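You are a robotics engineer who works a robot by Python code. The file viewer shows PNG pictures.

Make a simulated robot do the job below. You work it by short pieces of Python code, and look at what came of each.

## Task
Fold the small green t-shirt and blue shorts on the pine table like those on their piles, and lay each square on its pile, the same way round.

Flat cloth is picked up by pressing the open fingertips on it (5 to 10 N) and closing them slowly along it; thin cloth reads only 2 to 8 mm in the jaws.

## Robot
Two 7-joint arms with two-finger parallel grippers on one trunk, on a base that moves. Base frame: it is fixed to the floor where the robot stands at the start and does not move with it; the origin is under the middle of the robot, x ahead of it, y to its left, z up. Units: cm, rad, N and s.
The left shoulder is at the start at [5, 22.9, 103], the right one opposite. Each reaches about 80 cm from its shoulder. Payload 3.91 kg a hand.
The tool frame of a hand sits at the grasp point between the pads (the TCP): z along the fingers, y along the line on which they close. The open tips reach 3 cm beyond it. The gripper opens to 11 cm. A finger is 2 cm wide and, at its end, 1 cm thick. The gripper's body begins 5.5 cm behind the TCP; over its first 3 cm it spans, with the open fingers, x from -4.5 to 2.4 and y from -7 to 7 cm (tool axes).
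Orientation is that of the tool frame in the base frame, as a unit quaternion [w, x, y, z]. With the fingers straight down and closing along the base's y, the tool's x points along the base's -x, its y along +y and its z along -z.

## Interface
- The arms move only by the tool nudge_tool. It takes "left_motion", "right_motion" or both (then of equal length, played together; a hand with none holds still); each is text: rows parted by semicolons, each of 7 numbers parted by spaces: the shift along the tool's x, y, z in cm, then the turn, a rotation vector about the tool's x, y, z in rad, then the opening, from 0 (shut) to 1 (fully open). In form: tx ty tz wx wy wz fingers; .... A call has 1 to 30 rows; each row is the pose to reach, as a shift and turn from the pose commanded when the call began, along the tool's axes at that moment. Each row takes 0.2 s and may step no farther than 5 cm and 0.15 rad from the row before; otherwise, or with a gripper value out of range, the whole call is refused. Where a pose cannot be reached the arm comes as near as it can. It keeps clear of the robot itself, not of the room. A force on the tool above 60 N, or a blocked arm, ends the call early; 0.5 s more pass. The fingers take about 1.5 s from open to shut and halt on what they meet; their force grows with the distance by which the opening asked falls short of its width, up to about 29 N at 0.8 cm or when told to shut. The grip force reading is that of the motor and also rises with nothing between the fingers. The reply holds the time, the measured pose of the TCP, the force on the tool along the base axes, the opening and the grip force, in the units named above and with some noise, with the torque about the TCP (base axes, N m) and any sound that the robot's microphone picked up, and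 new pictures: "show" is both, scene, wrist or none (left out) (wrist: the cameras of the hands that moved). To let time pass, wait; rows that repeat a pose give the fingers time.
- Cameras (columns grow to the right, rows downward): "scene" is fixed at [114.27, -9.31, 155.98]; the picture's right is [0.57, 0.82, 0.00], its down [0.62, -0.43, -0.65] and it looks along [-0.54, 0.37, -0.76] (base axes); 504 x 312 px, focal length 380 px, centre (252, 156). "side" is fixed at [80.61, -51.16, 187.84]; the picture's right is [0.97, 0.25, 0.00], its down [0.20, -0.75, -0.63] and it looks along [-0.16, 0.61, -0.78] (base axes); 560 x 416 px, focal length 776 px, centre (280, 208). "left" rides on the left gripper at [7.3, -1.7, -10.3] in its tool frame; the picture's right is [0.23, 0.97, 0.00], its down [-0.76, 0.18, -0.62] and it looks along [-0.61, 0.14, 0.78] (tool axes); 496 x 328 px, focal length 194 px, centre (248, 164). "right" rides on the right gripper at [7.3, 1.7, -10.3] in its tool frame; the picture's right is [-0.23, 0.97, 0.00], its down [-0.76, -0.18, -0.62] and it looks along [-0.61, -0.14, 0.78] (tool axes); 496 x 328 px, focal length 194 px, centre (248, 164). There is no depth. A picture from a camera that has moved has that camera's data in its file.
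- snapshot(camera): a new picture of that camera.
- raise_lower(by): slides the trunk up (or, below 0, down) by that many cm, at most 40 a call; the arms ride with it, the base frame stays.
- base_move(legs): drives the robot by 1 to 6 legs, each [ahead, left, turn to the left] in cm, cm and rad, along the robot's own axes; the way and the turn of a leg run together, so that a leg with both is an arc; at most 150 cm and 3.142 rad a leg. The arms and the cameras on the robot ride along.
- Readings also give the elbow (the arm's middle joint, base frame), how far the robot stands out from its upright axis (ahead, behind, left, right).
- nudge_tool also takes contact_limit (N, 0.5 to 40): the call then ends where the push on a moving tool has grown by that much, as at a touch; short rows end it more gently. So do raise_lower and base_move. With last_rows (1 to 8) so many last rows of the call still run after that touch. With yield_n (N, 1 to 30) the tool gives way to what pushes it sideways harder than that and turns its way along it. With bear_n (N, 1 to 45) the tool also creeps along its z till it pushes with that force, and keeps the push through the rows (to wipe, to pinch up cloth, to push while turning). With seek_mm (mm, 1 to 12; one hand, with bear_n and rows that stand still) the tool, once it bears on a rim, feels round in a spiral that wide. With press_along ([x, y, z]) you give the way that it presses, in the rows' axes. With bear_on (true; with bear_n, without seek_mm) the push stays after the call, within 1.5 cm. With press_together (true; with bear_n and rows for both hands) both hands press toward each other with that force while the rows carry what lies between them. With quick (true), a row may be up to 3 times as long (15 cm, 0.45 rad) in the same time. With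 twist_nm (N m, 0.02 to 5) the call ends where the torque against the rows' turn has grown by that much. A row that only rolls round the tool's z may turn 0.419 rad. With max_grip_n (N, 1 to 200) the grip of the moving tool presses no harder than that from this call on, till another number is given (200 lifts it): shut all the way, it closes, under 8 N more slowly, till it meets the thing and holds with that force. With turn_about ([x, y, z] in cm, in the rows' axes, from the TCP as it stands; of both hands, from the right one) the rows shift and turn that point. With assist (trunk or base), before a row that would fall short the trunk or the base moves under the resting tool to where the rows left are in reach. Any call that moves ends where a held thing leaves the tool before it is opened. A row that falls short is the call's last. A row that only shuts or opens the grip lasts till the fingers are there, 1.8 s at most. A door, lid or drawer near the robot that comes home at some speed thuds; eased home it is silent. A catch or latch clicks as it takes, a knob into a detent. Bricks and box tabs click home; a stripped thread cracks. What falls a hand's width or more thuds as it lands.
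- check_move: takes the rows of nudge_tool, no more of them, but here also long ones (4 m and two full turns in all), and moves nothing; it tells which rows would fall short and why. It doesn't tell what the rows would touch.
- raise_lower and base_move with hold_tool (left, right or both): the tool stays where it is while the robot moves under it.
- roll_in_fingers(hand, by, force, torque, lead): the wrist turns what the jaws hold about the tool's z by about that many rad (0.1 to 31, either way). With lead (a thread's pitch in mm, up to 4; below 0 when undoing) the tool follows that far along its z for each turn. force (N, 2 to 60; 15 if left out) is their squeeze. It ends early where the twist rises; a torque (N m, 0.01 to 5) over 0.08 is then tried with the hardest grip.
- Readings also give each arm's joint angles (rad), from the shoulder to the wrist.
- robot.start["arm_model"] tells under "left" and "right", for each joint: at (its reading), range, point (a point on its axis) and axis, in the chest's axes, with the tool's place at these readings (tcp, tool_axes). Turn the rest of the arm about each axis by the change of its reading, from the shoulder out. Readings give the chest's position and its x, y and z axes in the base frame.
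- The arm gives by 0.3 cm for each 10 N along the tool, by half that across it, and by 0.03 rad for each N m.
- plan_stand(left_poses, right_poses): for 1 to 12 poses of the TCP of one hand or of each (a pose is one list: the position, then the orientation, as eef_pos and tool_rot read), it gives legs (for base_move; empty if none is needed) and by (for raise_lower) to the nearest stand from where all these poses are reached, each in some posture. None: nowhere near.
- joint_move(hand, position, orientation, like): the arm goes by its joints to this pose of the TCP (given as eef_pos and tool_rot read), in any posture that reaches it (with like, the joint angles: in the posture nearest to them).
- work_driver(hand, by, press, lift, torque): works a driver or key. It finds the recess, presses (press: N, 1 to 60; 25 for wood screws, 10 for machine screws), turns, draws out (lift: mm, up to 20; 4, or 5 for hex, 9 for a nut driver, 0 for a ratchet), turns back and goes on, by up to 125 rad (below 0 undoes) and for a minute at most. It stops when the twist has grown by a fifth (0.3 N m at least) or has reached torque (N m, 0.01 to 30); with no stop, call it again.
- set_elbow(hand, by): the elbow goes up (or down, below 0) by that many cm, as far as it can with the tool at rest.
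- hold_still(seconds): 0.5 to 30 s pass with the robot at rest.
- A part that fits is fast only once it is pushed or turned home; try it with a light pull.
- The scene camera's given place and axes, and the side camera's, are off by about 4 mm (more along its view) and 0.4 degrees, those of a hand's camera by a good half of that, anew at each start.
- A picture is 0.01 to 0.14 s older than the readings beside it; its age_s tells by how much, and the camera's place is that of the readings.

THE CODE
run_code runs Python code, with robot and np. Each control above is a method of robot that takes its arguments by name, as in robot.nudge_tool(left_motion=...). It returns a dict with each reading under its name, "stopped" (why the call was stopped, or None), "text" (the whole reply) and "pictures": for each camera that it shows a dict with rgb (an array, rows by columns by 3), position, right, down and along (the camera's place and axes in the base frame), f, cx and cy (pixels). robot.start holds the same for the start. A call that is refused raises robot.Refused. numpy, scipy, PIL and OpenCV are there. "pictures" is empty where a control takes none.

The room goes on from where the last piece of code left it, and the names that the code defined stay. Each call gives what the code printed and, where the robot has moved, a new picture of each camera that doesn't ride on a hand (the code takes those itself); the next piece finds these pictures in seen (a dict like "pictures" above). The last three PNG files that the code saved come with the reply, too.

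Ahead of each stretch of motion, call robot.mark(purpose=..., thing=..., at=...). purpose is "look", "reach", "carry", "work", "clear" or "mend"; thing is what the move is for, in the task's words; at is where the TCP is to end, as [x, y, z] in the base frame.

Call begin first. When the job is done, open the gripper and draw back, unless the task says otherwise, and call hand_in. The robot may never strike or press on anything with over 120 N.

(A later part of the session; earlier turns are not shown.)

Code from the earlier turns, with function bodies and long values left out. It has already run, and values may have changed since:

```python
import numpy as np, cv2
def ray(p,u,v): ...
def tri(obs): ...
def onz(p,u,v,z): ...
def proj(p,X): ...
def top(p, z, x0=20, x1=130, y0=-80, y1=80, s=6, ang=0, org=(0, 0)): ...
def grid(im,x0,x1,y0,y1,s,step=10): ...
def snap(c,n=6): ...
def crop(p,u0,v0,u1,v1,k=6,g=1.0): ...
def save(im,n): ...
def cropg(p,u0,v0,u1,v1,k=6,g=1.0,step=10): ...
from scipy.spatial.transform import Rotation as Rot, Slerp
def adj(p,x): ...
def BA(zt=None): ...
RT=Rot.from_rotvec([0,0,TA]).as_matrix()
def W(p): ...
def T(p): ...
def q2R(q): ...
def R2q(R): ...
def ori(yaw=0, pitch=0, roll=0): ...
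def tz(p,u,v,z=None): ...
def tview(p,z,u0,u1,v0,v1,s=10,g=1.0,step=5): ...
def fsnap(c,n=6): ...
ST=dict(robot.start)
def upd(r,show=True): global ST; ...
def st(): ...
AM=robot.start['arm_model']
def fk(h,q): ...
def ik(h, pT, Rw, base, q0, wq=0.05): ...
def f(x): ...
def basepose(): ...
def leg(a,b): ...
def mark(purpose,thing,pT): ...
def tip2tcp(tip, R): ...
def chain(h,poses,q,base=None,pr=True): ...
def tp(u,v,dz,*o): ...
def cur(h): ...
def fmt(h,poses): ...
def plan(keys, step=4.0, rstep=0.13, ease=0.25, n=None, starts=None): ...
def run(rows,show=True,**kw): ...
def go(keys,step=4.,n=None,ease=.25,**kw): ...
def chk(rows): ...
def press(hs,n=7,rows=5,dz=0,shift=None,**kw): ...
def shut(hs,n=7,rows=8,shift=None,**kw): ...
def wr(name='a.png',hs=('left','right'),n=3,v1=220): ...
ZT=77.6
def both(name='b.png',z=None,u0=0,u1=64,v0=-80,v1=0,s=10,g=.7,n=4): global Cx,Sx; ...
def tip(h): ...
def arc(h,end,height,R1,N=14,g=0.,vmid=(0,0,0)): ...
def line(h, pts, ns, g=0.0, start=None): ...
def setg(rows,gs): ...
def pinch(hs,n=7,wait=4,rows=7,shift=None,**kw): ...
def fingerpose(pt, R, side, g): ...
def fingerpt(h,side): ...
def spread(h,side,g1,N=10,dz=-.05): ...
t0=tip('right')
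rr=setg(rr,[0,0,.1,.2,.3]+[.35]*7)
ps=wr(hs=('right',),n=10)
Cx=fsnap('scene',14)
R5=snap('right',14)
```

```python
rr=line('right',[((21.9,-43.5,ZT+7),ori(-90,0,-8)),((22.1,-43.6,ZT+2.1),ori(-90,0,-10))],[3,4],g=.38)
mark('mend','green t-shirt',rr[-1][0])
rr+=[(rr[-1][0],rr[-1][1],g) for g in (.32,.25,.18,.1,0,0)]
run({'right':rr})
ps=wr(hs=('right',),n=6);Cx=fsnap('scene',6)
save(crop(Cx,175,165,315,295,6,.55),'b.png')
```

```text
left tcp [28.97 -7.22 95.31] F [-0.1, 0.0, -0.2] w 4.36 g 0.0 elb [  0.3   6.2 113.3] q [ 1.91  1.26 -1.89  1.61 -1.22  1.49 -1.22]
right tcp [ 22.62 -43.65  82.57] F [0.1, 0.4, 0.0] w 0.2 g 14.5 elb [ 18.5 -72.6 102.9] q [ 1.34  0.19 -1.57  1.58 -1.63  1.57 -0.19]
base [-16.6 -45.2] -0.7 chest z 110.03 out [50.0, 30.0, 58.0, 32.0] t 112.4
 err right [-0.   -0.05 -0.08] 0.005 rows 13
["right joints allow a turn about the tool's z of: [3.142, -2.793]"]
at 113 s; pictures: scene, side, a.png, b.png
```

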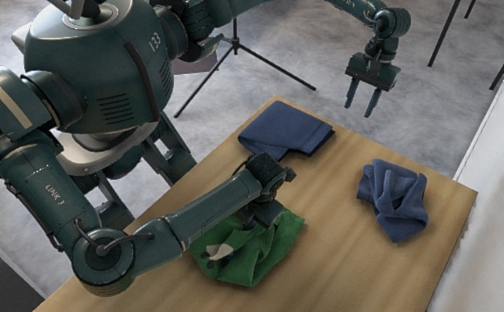

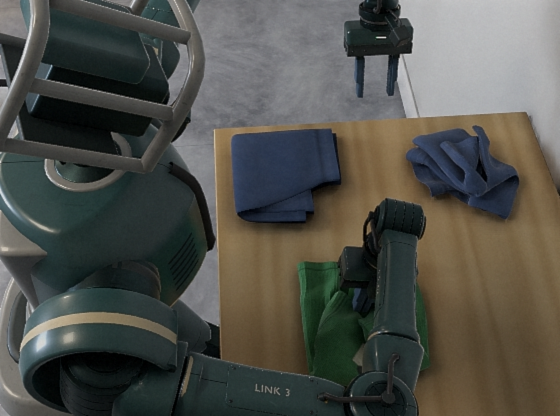

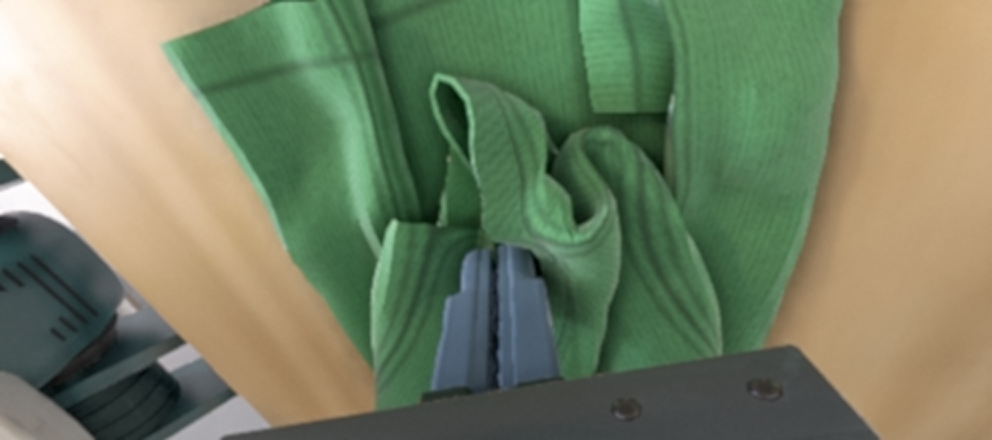

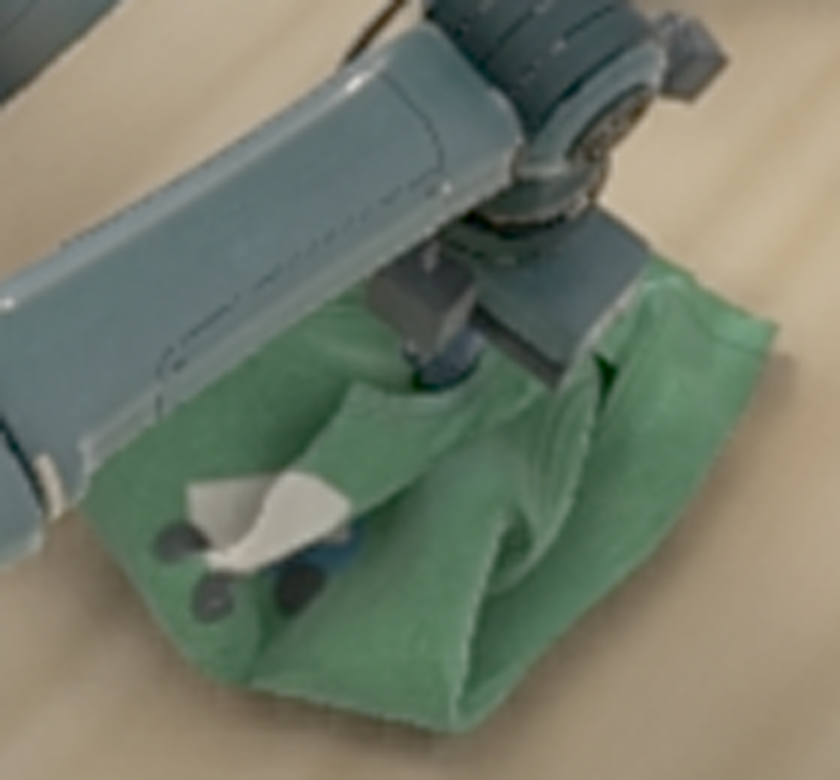

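```python
rr=line('right',[((20.3,-42.3,ZT+4.2),ori(-90,0,0)),((16.3,-39,ZT+4.0),ori(-90,0,8))],[3,5],g=0)
mark('mend','green t-shirt',rr[-1][0])
run({'right':rr})
ps=wr(hs=('right',),n=6);Cx=fsnap('scene',6);Sx=fsnap('side',6)
save(np.hstack([crop(Cx,175,165,315,295,6,.55),crop(Sx,290,250,450,406,5,.55)]),'b.png')
```

```text
left tcp [28.98 -7.22 95.31] F [-0.2, 0.0, -0.1] w 4.36 g 0.1 elb [  0.3   6.2 113.3] q [ 1.91  1.26 -1.89  1.61 -1.22  1.49 -1.22]
right tcp [ 15.89 -38.93  84.65] F [-0.1, 0.2, -0.3] w 0.2 g 13.7 elb [ 19.1 -68.4 104.7] q [ 1.4   0.06 -1.65  1.89 -1.89  1.58  0.26]
base [-16.6 -45.2] -0.7 chest z 110.03 out [50.0, 30.0, 58.0, 30.0] t 114.6
 err right [0.01 0.07 0.08] 0.005 rows 8
["right joints allow a turn about the tool's z of: [2.967, -3.316]"]
at 116 s; pictures: scene, side, a.png, b.png
```

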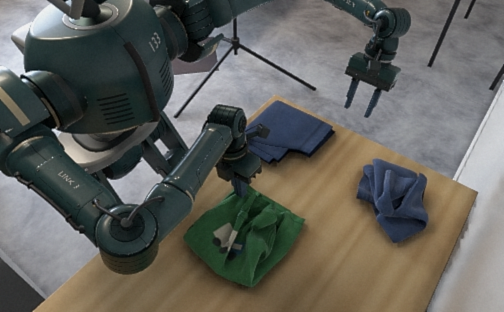

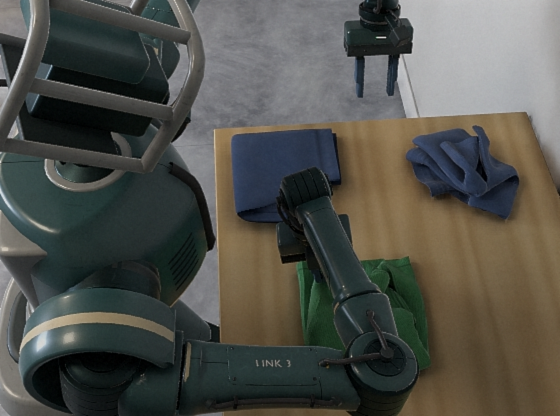

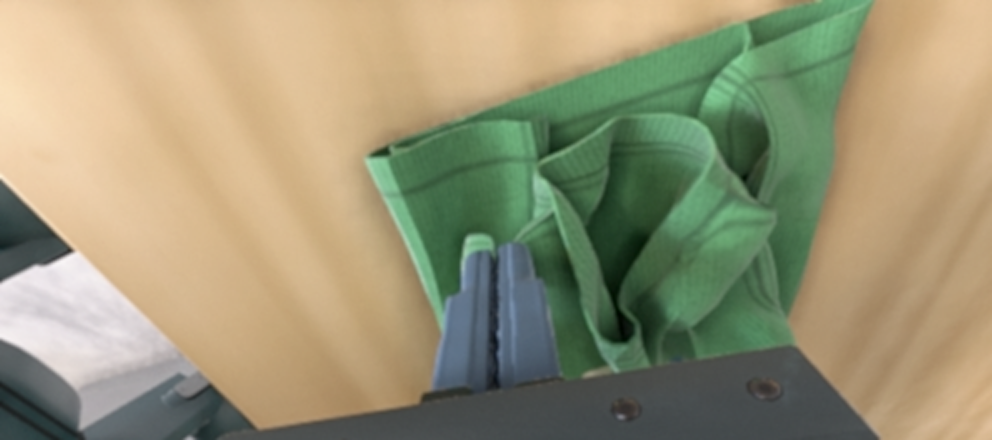

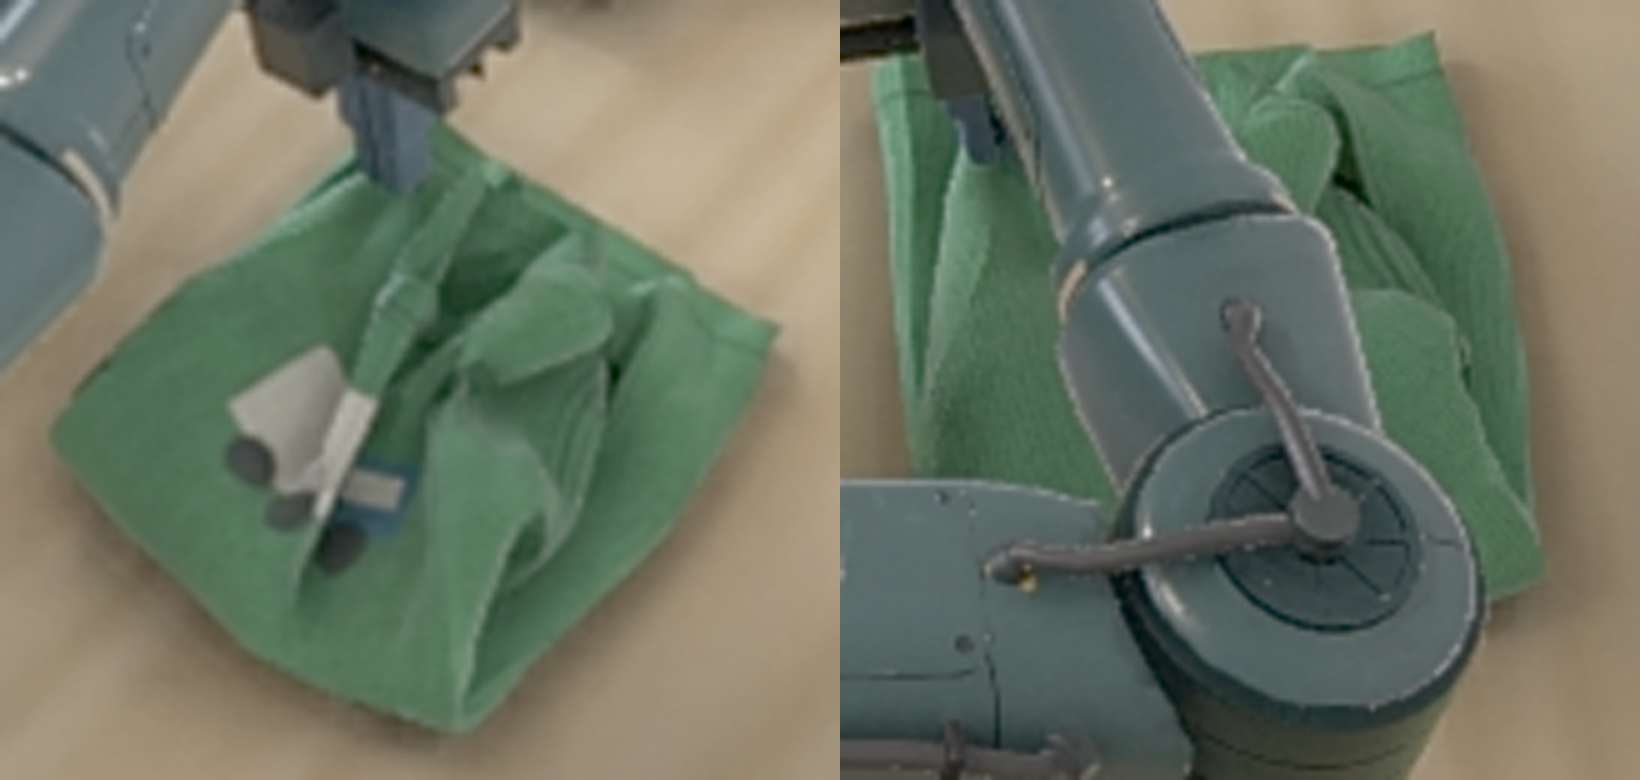

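```python
R5=snap('right',14);Cx=fsnap('scene',14)
save(np.hstack([cropg(Cx,195,172,315,295,7,.55)[:860],cropg(R5,225,20,410,192,5,.7)]),'a.png')
for nm,a,b in [('near tip',(256.7,194.2),(270,82.5)),('far tip',(270.8,203.7),(355,72)),('far corner',(277,218.7),(388,106)),('ridge end',(256,229),(345,162))]:
    X,res=tri([(Cx,*a),(R5,*b)]);print(nm,(T(X)-[0,0,ZT]).round(1),res)
```

```text
near tip [ 19.3 -36.2   1.9] [0.27 0.27]
far tip [ 24.6 -36.9   3.6] [0.28 0.28]
far corner [ 27.9 -39.9   3.8] [0.2 0.2]
ridge end [ 25.3 -44.9   3.4] [0.51 0.51]
at 116 s; pictures: a.png
```

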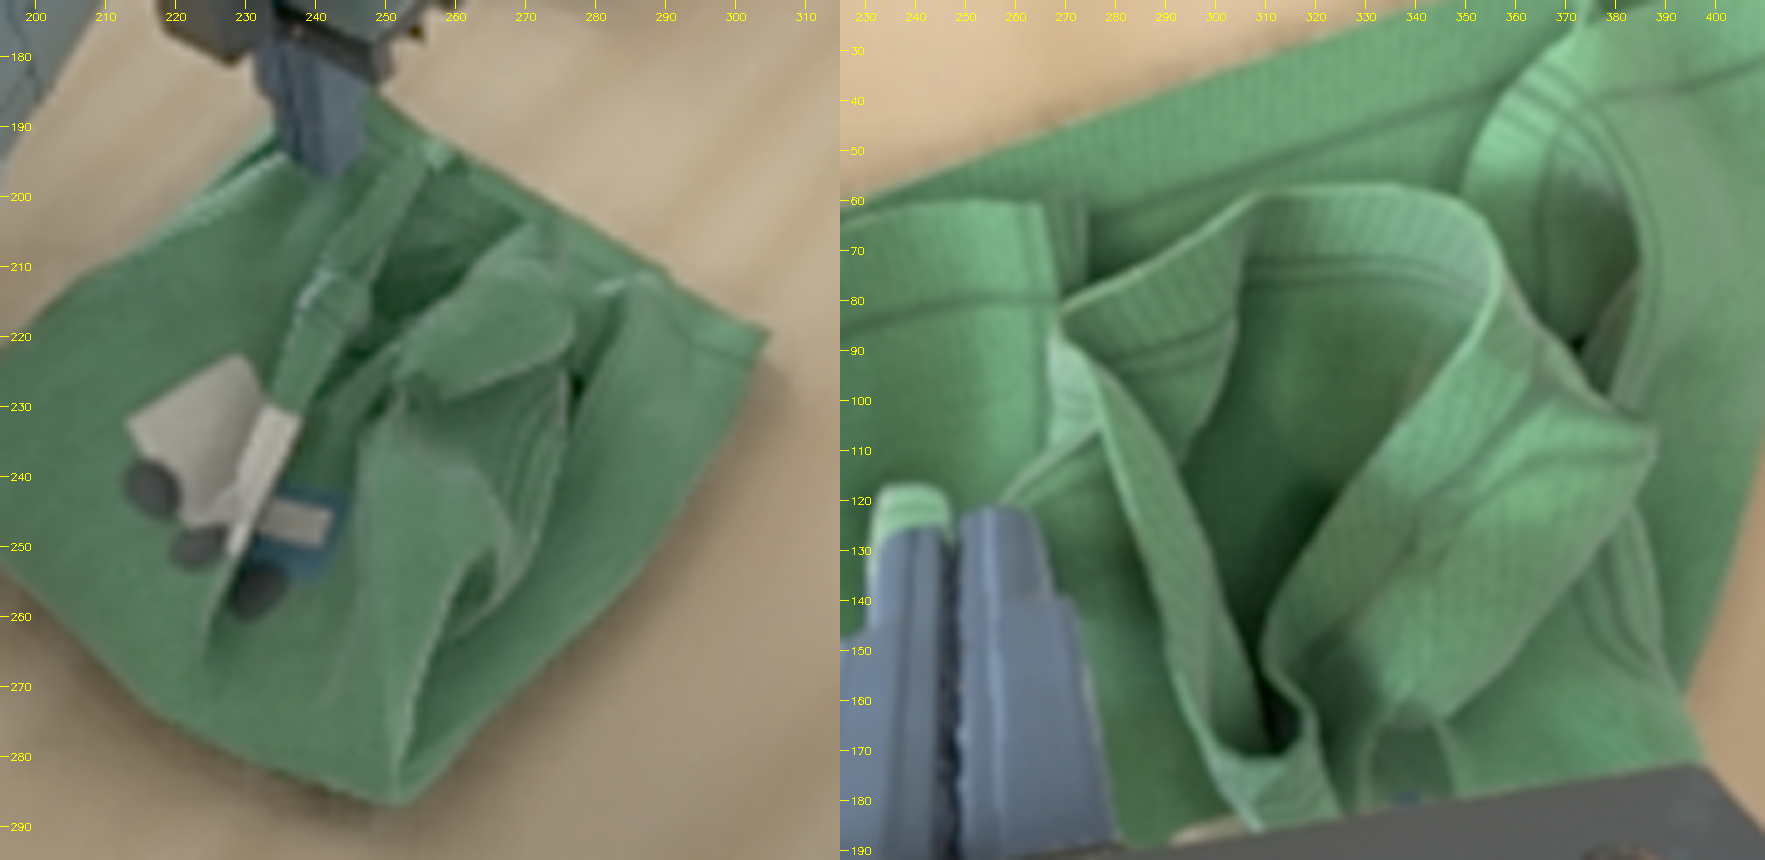

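```python
Rb_=ori(90,0,32);ax=RT.T@Rb_[:,2];tb=np.array([27.1,-40.3,ZT+2.6]);print(ax)
rows=plan({'left':[(tip2tcp(tb-ax*9+[0,6,0],Rb_),Rb_,.36),(tip2tcp(tb-ax*4,Rb_),Rb_,.35),(tip2tcp(tb,Rb_),Rb_,.35)]})
chk(rows)
mark('mend','green t-shirt',rows['left'][-1][0])
run(rows)
ps=wr(n=4)
```

```text
[-5.29919264e-01  1.57731787e-16 -8.48048096e-01]
every row is in reach
left tcp [ 28.65 -40.29  82.68] F [-0.2, 0.1, 0.0] w 3.89 g 0.0 elb [ 19.8 -19.2 108.7] q [ 1.55  0.18 -1.95  1.1  -0.98  1.59 -0.73]
right tcp [ 15.89 -38.98  84.64] F [0.1, 0.0, -0.3] w 0.2 g 14.3 elb [ 19.1 -68.5 104.6] q [ 1.4   0.06 -1.65  1.89 -1.89  1.58  0.26]
base [-16.6 -45.2] -0.7 chest z 109.98 out [61.0, 30.0, 34.0, 30.0] t 119.0
 err left [-0.04  0.01 -0.06] 0.003 rows 12
["left joints allow a turn about the tool's z of: [2.269, -4.014]"]
at 119 s; pictures: scene, side, a.png
```

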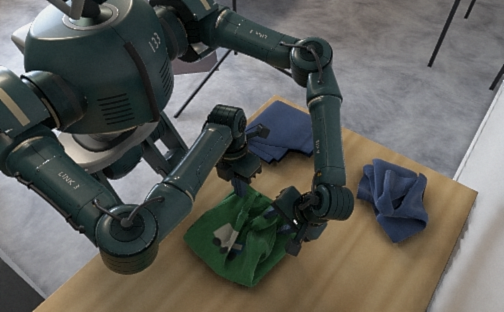

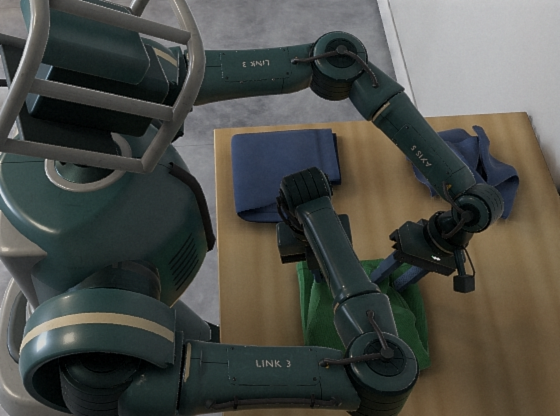

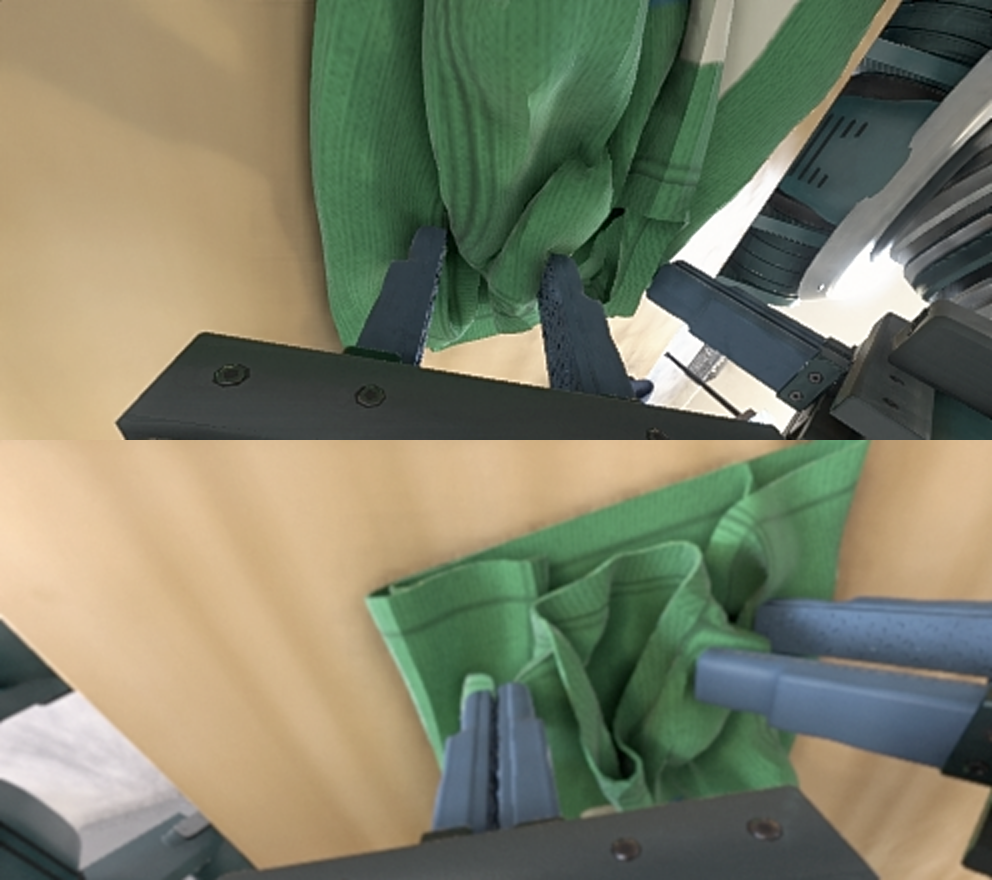

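```python
p,R=cur('left')
mark('mend','green t-shirt',p)
run({'left':[(p,R,g) for g in(.28,.21,.14,.07,0,0)]})
rows={'left':line('left',[((28.8,-39.6,ZT+6),ori(90,0,28)),((31.2,-37.5,ZT+6.5),ori(90,0,25))],[4,6]),
      'right':line('right',[((15.8,-38.6,ZT+6),ori(-90,0,10)),((15.2,-37.5,ZT+6.5),ori(-90,0,12))],[4,6])}
chk(rows)
mark('mend','green t-shirt',rows['left'][-1][0])
run(rows)
ps=wr(n=4);Cx=fsnap('scene',6);Sx=fsnap('side',6)
save(np.hstack([crop(Cx,175,165,315,295,6,.55),crop(Sx,290,250,450,406,5,.55)]),'b.png')
```

```text
left tcp [ 28.66 -40.24  82.7 ] F [0.0, 0.0, 0.0] w 0.3 g 28.9 elb [ 19.9 -19.2 109. ] q [ 1.56  0.18 -1.97  1.11 -0.96  1.58 -0.74]
right tcp [ 15.88 -38.98  84.65] F [-0.1, 0.1, -0.4] w 0.2 g 13.8 elb [ 19.1 -68.5 104.5] q [ 1.4   0.06 -1.64  1.89 -1.9   1.58  0.26]
base [-16.6 -45.2] -0.7 chest z 110.02 out [61.0, 30.0, 34.0, 30.0] t 126.7
 err left [0.01 0.05 0.02] 0.0 rows 6
["left joints allow a turn about the tool's z of: [2.269, -4.014]"]
every row is in reach
left tcp [ 32.46 -37.57  86.85] F [0.0, -0.4, 0.1] w 0.3 g 29.1 elb [ 19.6 -17.4 111.9] q [ 1.66  0.24 -1.95  1.11 -1.01  1.6  -0.78]
right tcp [ 14.55 -37.4   86.99] F [0.0, 0.2, -0.3] w 0.2 g 14.6 elb [ 19.3 -66.2 106. ] q [ 1.44 -0.02 -1.62  1.92 -1.9   1.64  0.35]
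base [-16.6 -45.2] -0.7 chest z 110.02 out [62.0, 30.0, 36.0, 30.0] t 128.9
 err left [-0.   -0.07  0.03] 0.004 rows 10
 err right [-0.03  0.1  -0.04] 0.003 rows 10
["left joints allow a turn about the tool's z of: [2.269, -4.014]", "right joints allow a turn about the tool's z of: [2.793, -3.316]"]
at 129 s; pictures: scene, side, a.png, b.png
```

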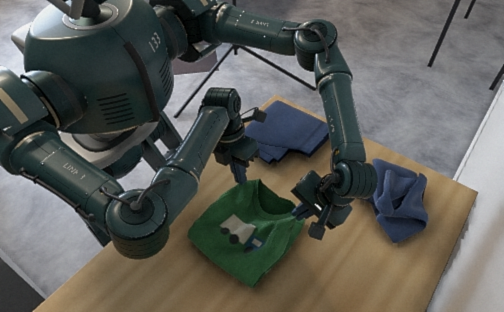

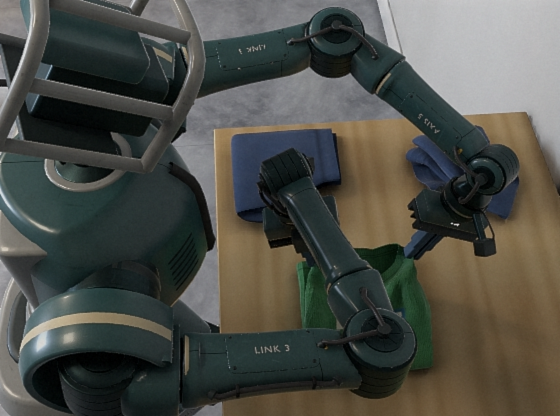

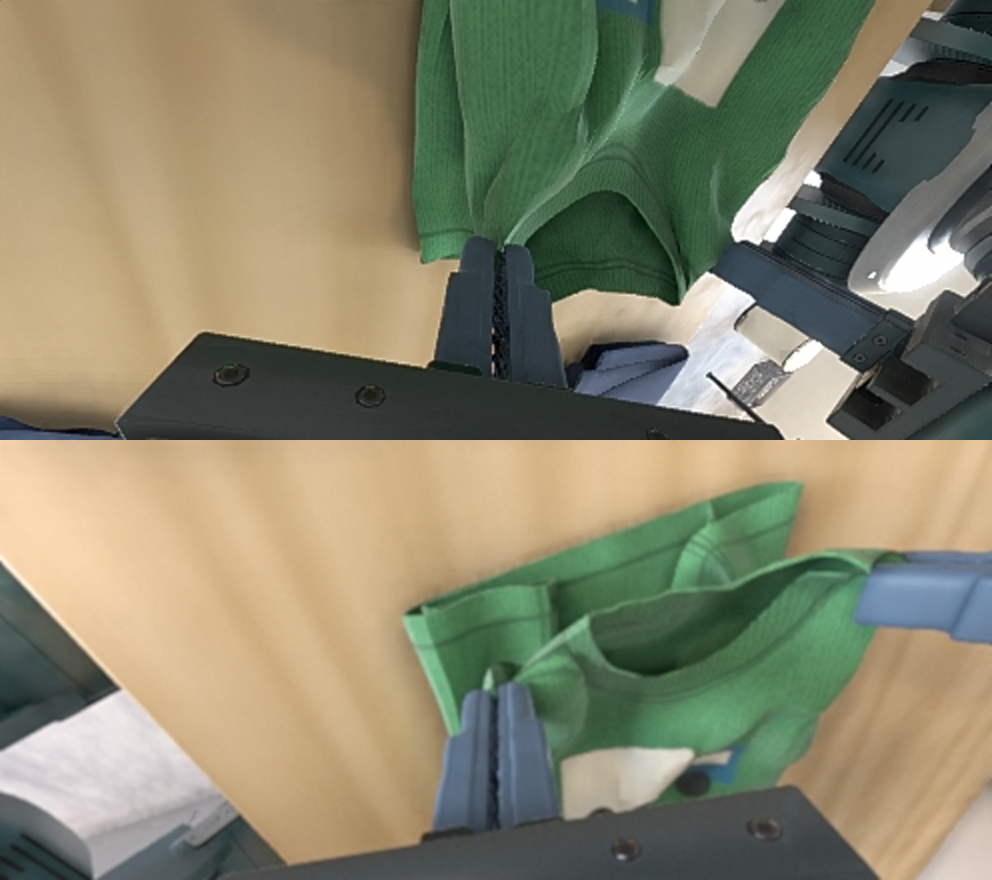

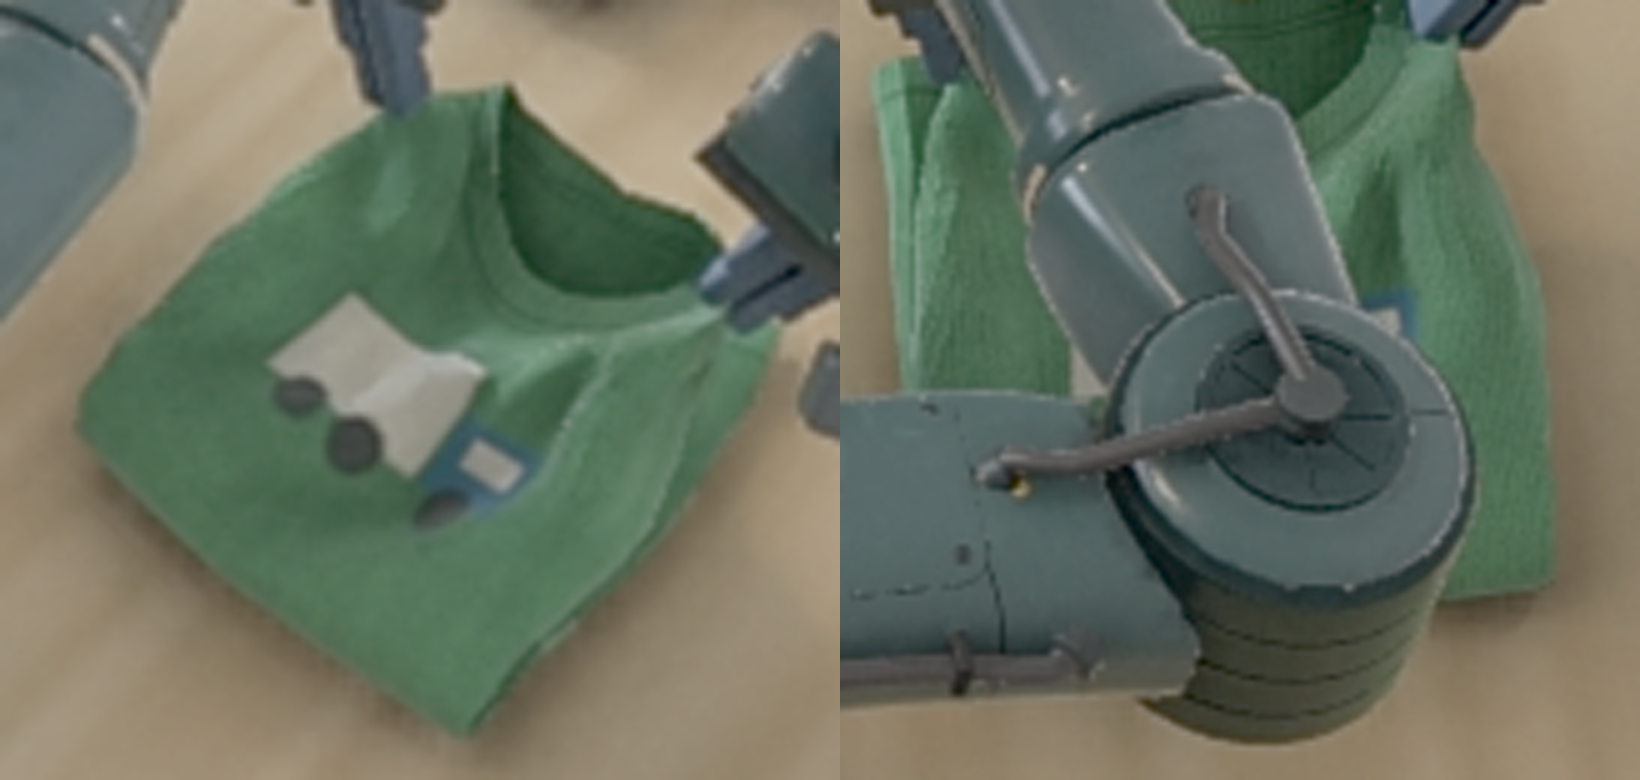

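```python
rows={'left':line('left',[((30.3,-36.4,ZT+2.9),ori(90,0,22))],[6]),
      'right':line('right',[((13.9,-36.8,ZT+2.9),ori(-90,0,14))],[6])}
mark('mend','green t-shirt',rows['left'][-1][0])
run(rows)
ps=wr(n=4);both(v0=-65,v1=-25,s=19,z=79.6,u0=5,u1=42,n=6)
```

```text
left tcp [ 31.38 -36.31  83.17] F [0.1, -0.1, 0.2] w 0.3 g 29.0 elb [ 19.2 -15.3 110.7] q [ 1.62  0.3  -1.98  1.23 -1.09  1.47 -0.74]
right tcp [ 13.21 -36.86  83.41] F [-0.1, 0.2, -0.1] w 0.2 g 14.1 elb [ 18.8 -64.9 104.3] q [ 1.4  -0.06 -1.72  1.92 -2.01  1.61  0.43]
base [-16.6 -45.2] -0.7 chest z 110.02 out [60.0, 30.0, 38.0, 30.0] t 130.7
 err left [-0.04  0.09 -0.11] 0.005 rows 6
 err right [ 0.04 -0.06 -0.  ] 0.008 rows 6
["left joints allow a turn about the tool's z of: [2.269, -4.014]", "right joints allow a turn about the tool's z of: [2.793, -3.491]"]
at 134 s; pictures: scene, side, a.png, b.png
```

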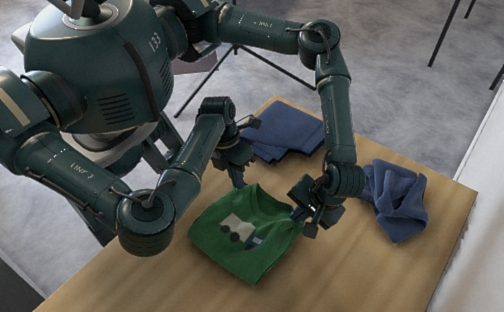

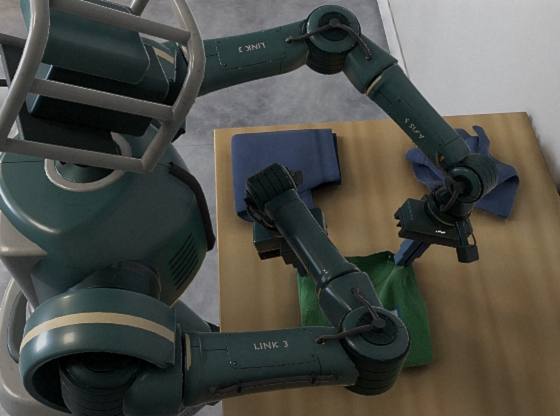

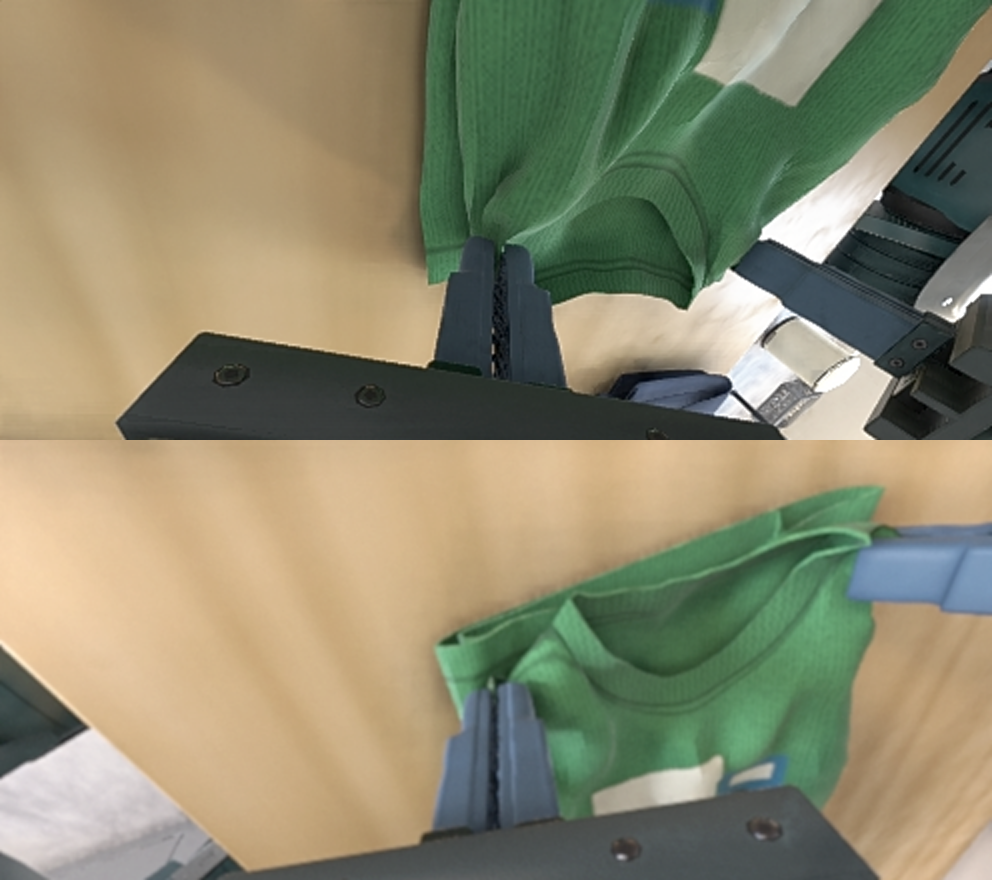

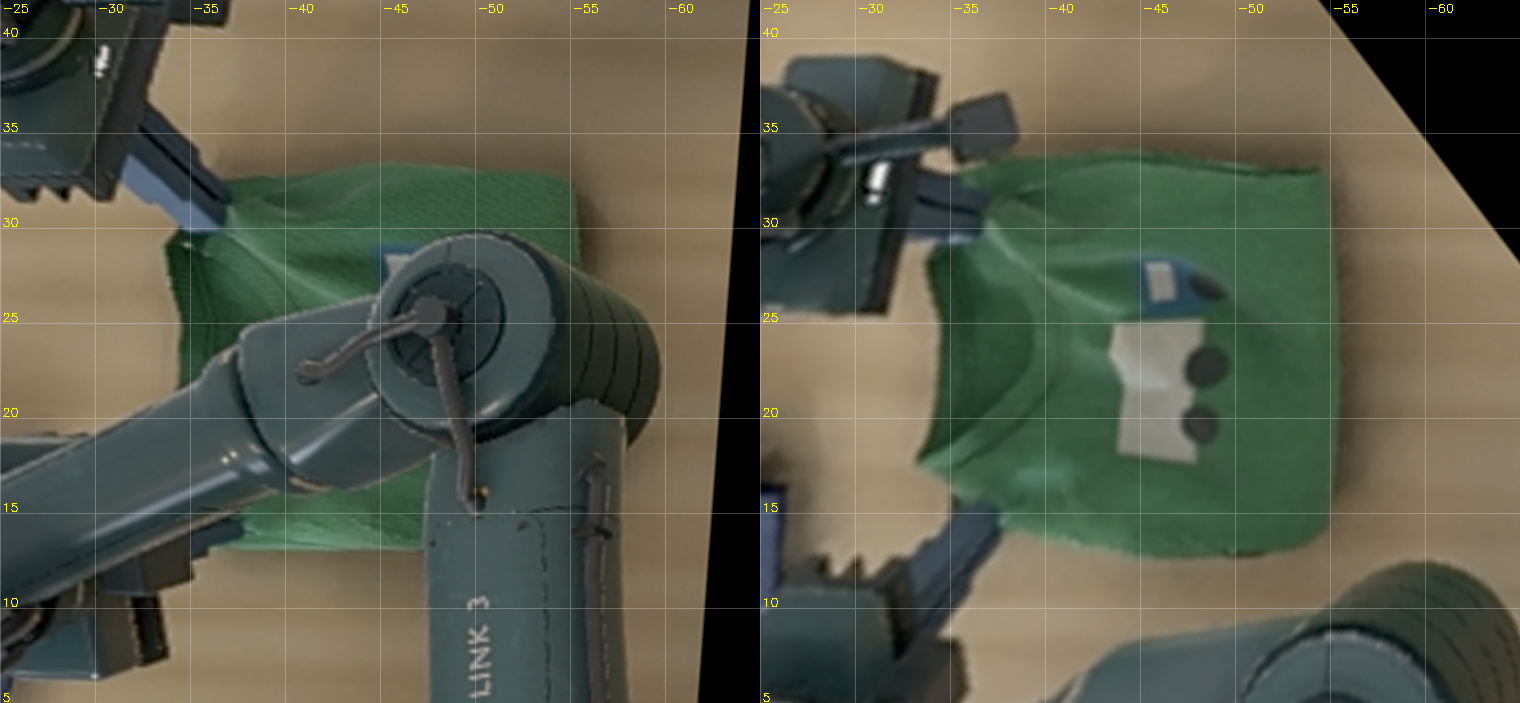

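```python
rl=line('left',[((31.0,-36.4,ZT+2.7),ori(90,0,22)),((33,-35.5,ZT+8),ori(90,0,15)),((33,-18,ZT+18),ori(70,0,0))],[3,3,6])
rr=line('right',[((13.3,-36.8,ZT+2.7),ori(-90,0,14)),((12.5,-37,ZT+8),ori(-90,0,10)),((20,-58,ZT+14),ori(-55,0,10))],[3,3,6])
gs=[.08,.16,.22]+[.22]*4+[.3]*5
rows={'left':setg(rl,gs),'right':setg(rr,gs)};chk(rows)
mark('clear','green t-shirt',rr[-1][0])
run(rows)
ps=wr(n=2);both(v0=-65,v1=-25,s=19,z=79.8,u0=5,u1=42,n=8)
save(np.hstack([crop(Cx,175,165,315,295,6,.55),crop(Sx,290,240,450,396,5,.55)]),'c.png')
```

```text
every row is in reach
left tcp [ 33.04 -18.02  98.74] F [-0.2, -0.2, 0.1] w 3.33 g 0.1 elb [  8.9  -0.2 118.6] q [ 2.02  0.87 -1.96  1.62 -1.29  1.52 -1.22]
right tcp [ 19.62 -58.32  94.55] F [-0.2, 0.2, -0.3] w 3.27 g 0.0 elb [ 11.2 -89.5 109.5] q [ 1.53  0.8  -1.41  2.26 -1.63  1.57 -0.74]
base [-16.6 -45.2] -0.7 chest z 110.04 out [55.0, 30.0, 53.0, 50.0] t 138.5
 err left [ 0.04 -0.02  0.14] 0.003 rows 12
 err right [ 0.04 -0.02 -0.  ] 0.005 rows 12
["left joints allow a turn about the tool's z of: [1.745, -4.363]", "right joints allow a turn about the tool's z of: [3.665, -2.269]"]
at 138 s; pictures: scene, side, a.png, b.png, c.png
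```

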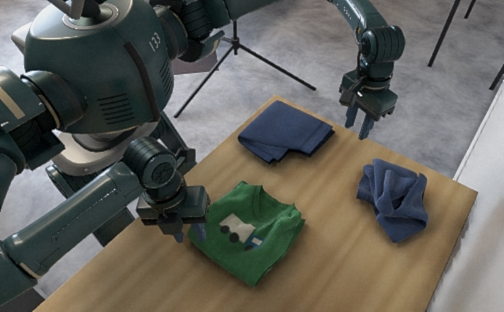

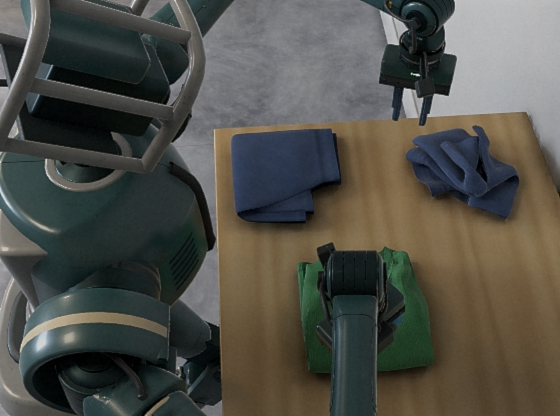

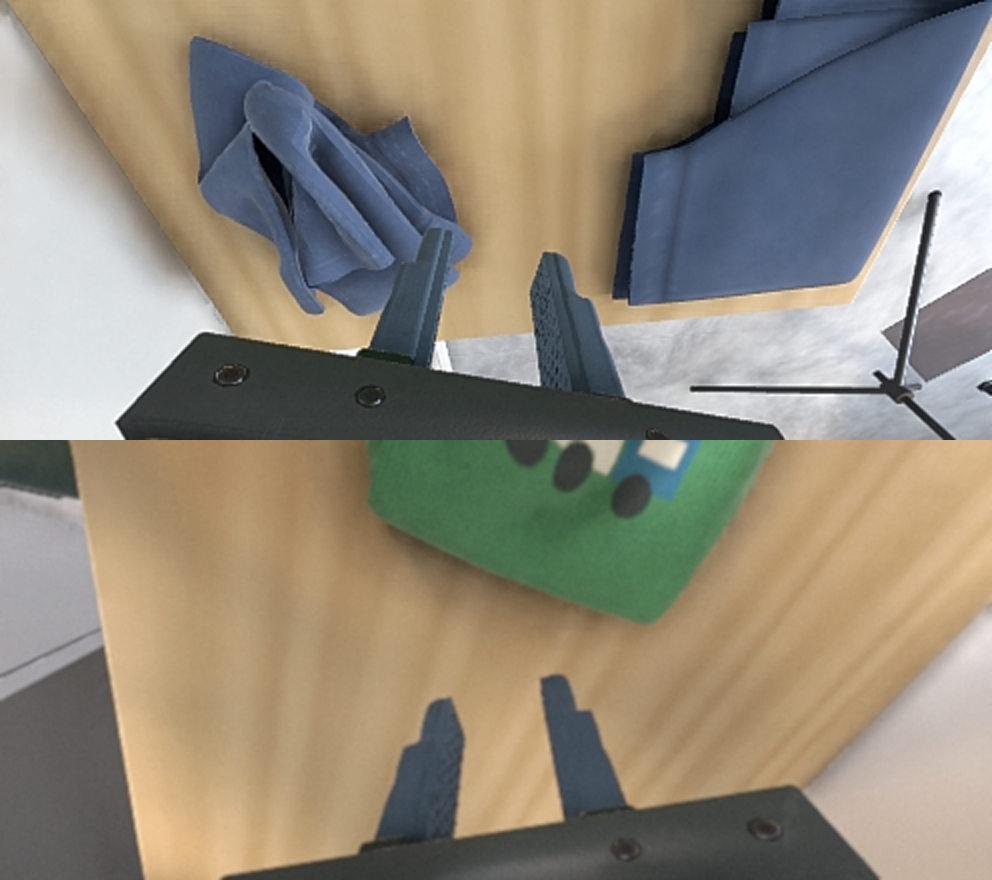

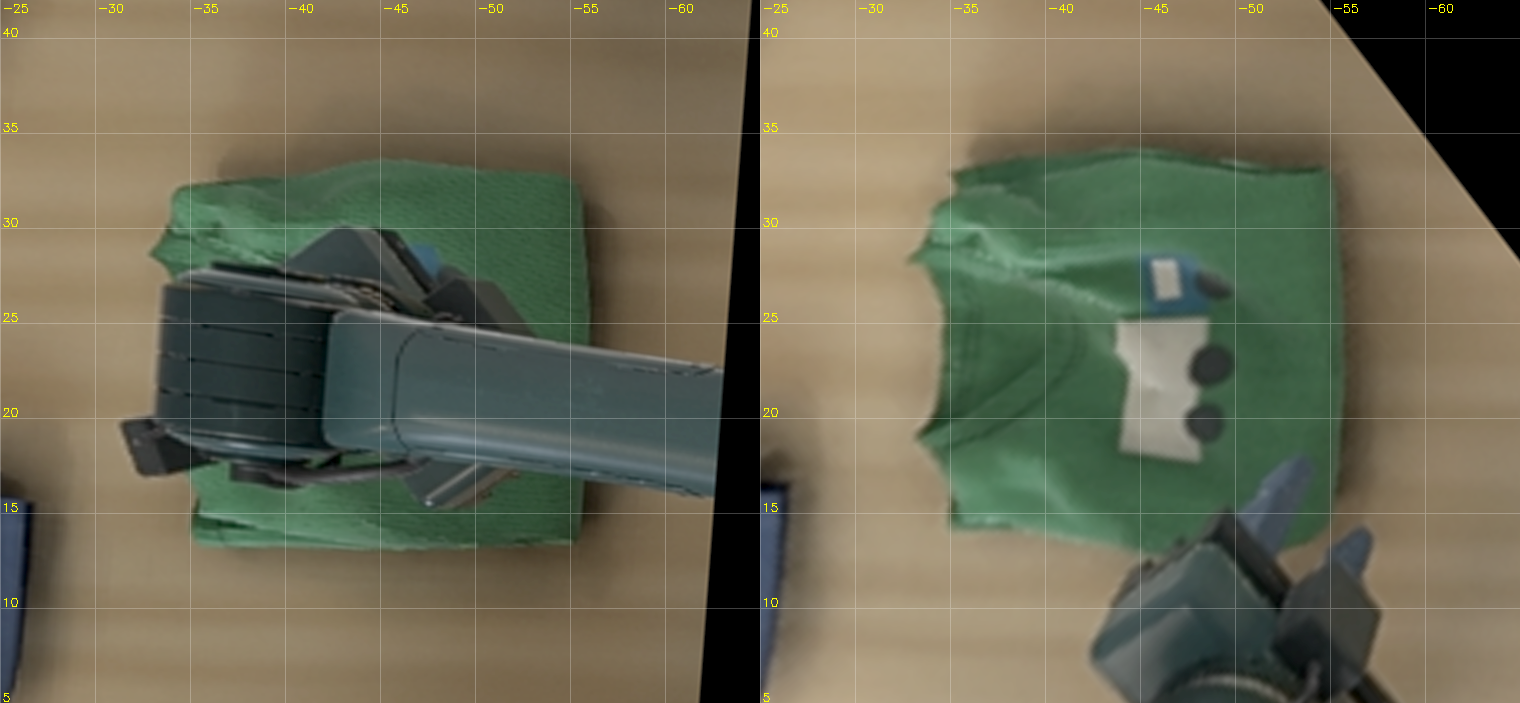

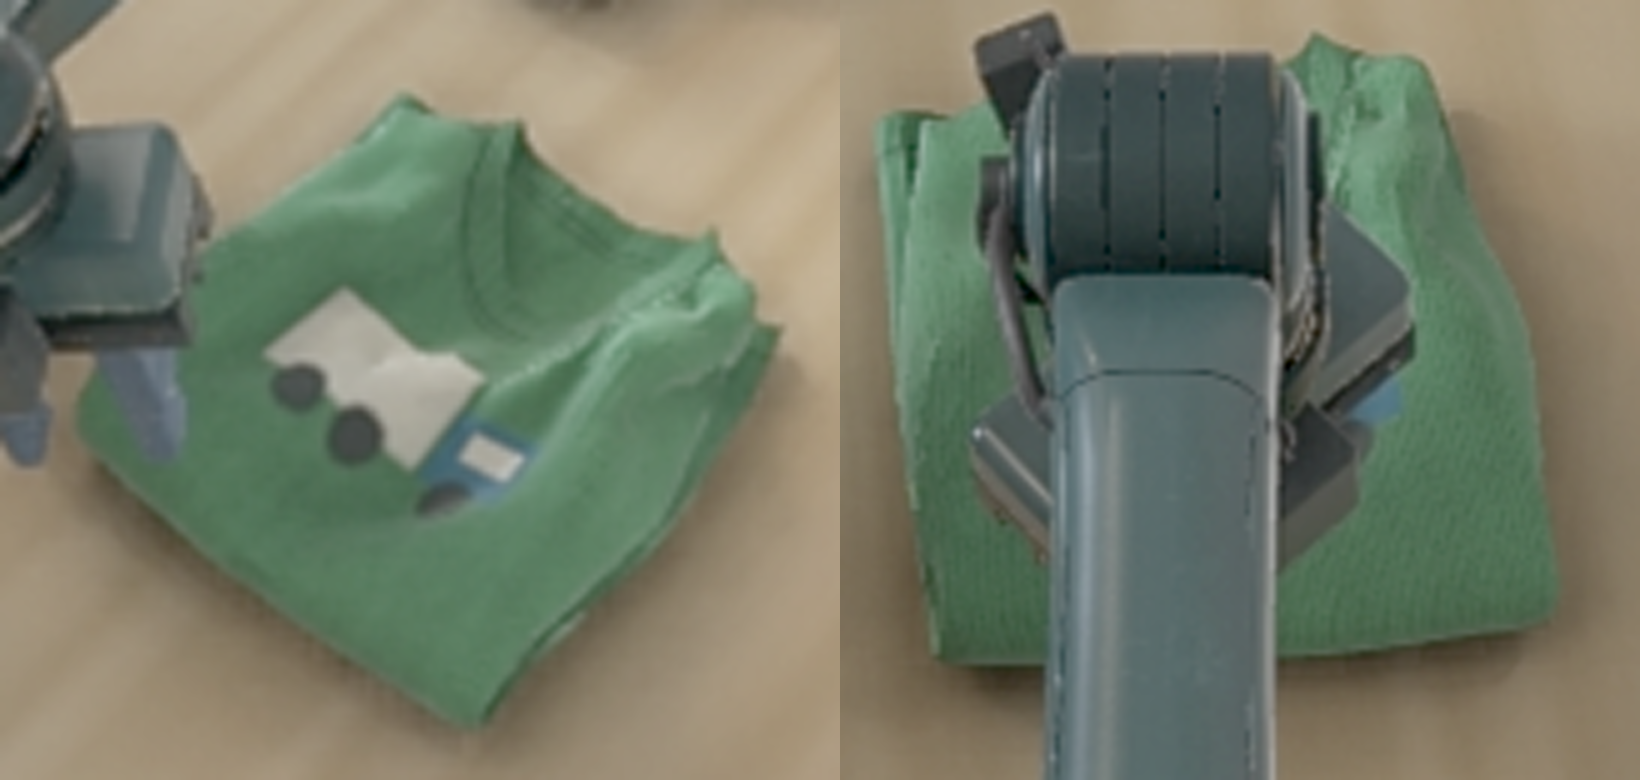

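```python
LS=snap('left',12)
def jac(h,q):
    a,b,pts=fk(h,q);J=np.zeros((6,7))
    for i in range(7):
        d=np.zeros(7);d[i]=1e-4;a2,b2,_=fk(h,q+d)
        J[:3,i]=(a2-a)/1e-4;J[3:,i]=20*Rot.from_matrix(b2@b.T).as_rotvec()/1e-4
    return a,b,pts,J
def track(h,rows,q,base=None):
    base=basepose() if base is None else base
    Rb=RT@Rot.from_euler('z',base[2],degrees=True).as_matrix();ob=W([base[0],base[1],base[3]])
    lo,hi=np.array(AM[h]['range']).T;q=np.array(q,float);out=[]
    for r in rows:
        p=Rb.T@(W(r[0])-ob);R=Rb.T@r[1]
        for it in range(5):
            a,b,pts,J=jac(h,q);e=np.r_[p-a,20*Rot.from_matrix(R@b.T).as_rotvec()]
            q=np.clip(q+J.T@np.linalg.solve(J@J.T+.5*np.eye(6),e),lo,hi)
        a,b,pts=fk(h,q);out.append((q.copy(),np.array([T(ob+Rb@x) for x in pts]),np.linalg.norm(a-p)))
    return out
o=track('right',rows['right'],[1.4,-0.06,-1.72,1.92,-2.01,1.61,0.43]);print(o[-1][0].round(2),o[-1][1][3].round(1),'actual',ST['right_joint angles'],T(ST['right_elbow']).round(1))
o=track('left',rows['left'],[1.62,0.3,-1.98,1.23,-1.09,1.47,-0.74]);print(o[-1][0].round(2),o[-1][1][3].round(1),'actual',ST['left_joint angles'],T(ST['left_elbow']).round(1))
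def cabdist(p):
    du=p[0]+15.3;dv=p[1]+83.0
    return np.hypot(max(du,0),max(dv,0))
def clear(pts):
    segs=[(pts[1],pts[3],6.2),(pts[3],pts[5],5.5)]
    return min(cabdist(a+(b-a)*s)-r for a,b,r in segs for s in np.linspace(0,1,15))
```

```text
[ 1.55  0.81 -1.43  2.25 -1.63  1.56 -0.76] [ 10.8 -89.4 109.9] actual [1.534, 0.805, -1.41, 2.255, -1.628, 1.571, -0.745] [ 11.2 -89.5 109.5]
[ 2.    0.87 -1.95  1.61 -1.3   1.53 -1.22] [  8.8  -0.2 118.4] actual [2.018, 0.871, -1.957, 1.621, -1.292, 1.525, -1.222] [  8.9  -0.2 118.6]
at 138 s; pictures: none, as the robot has not moved
```

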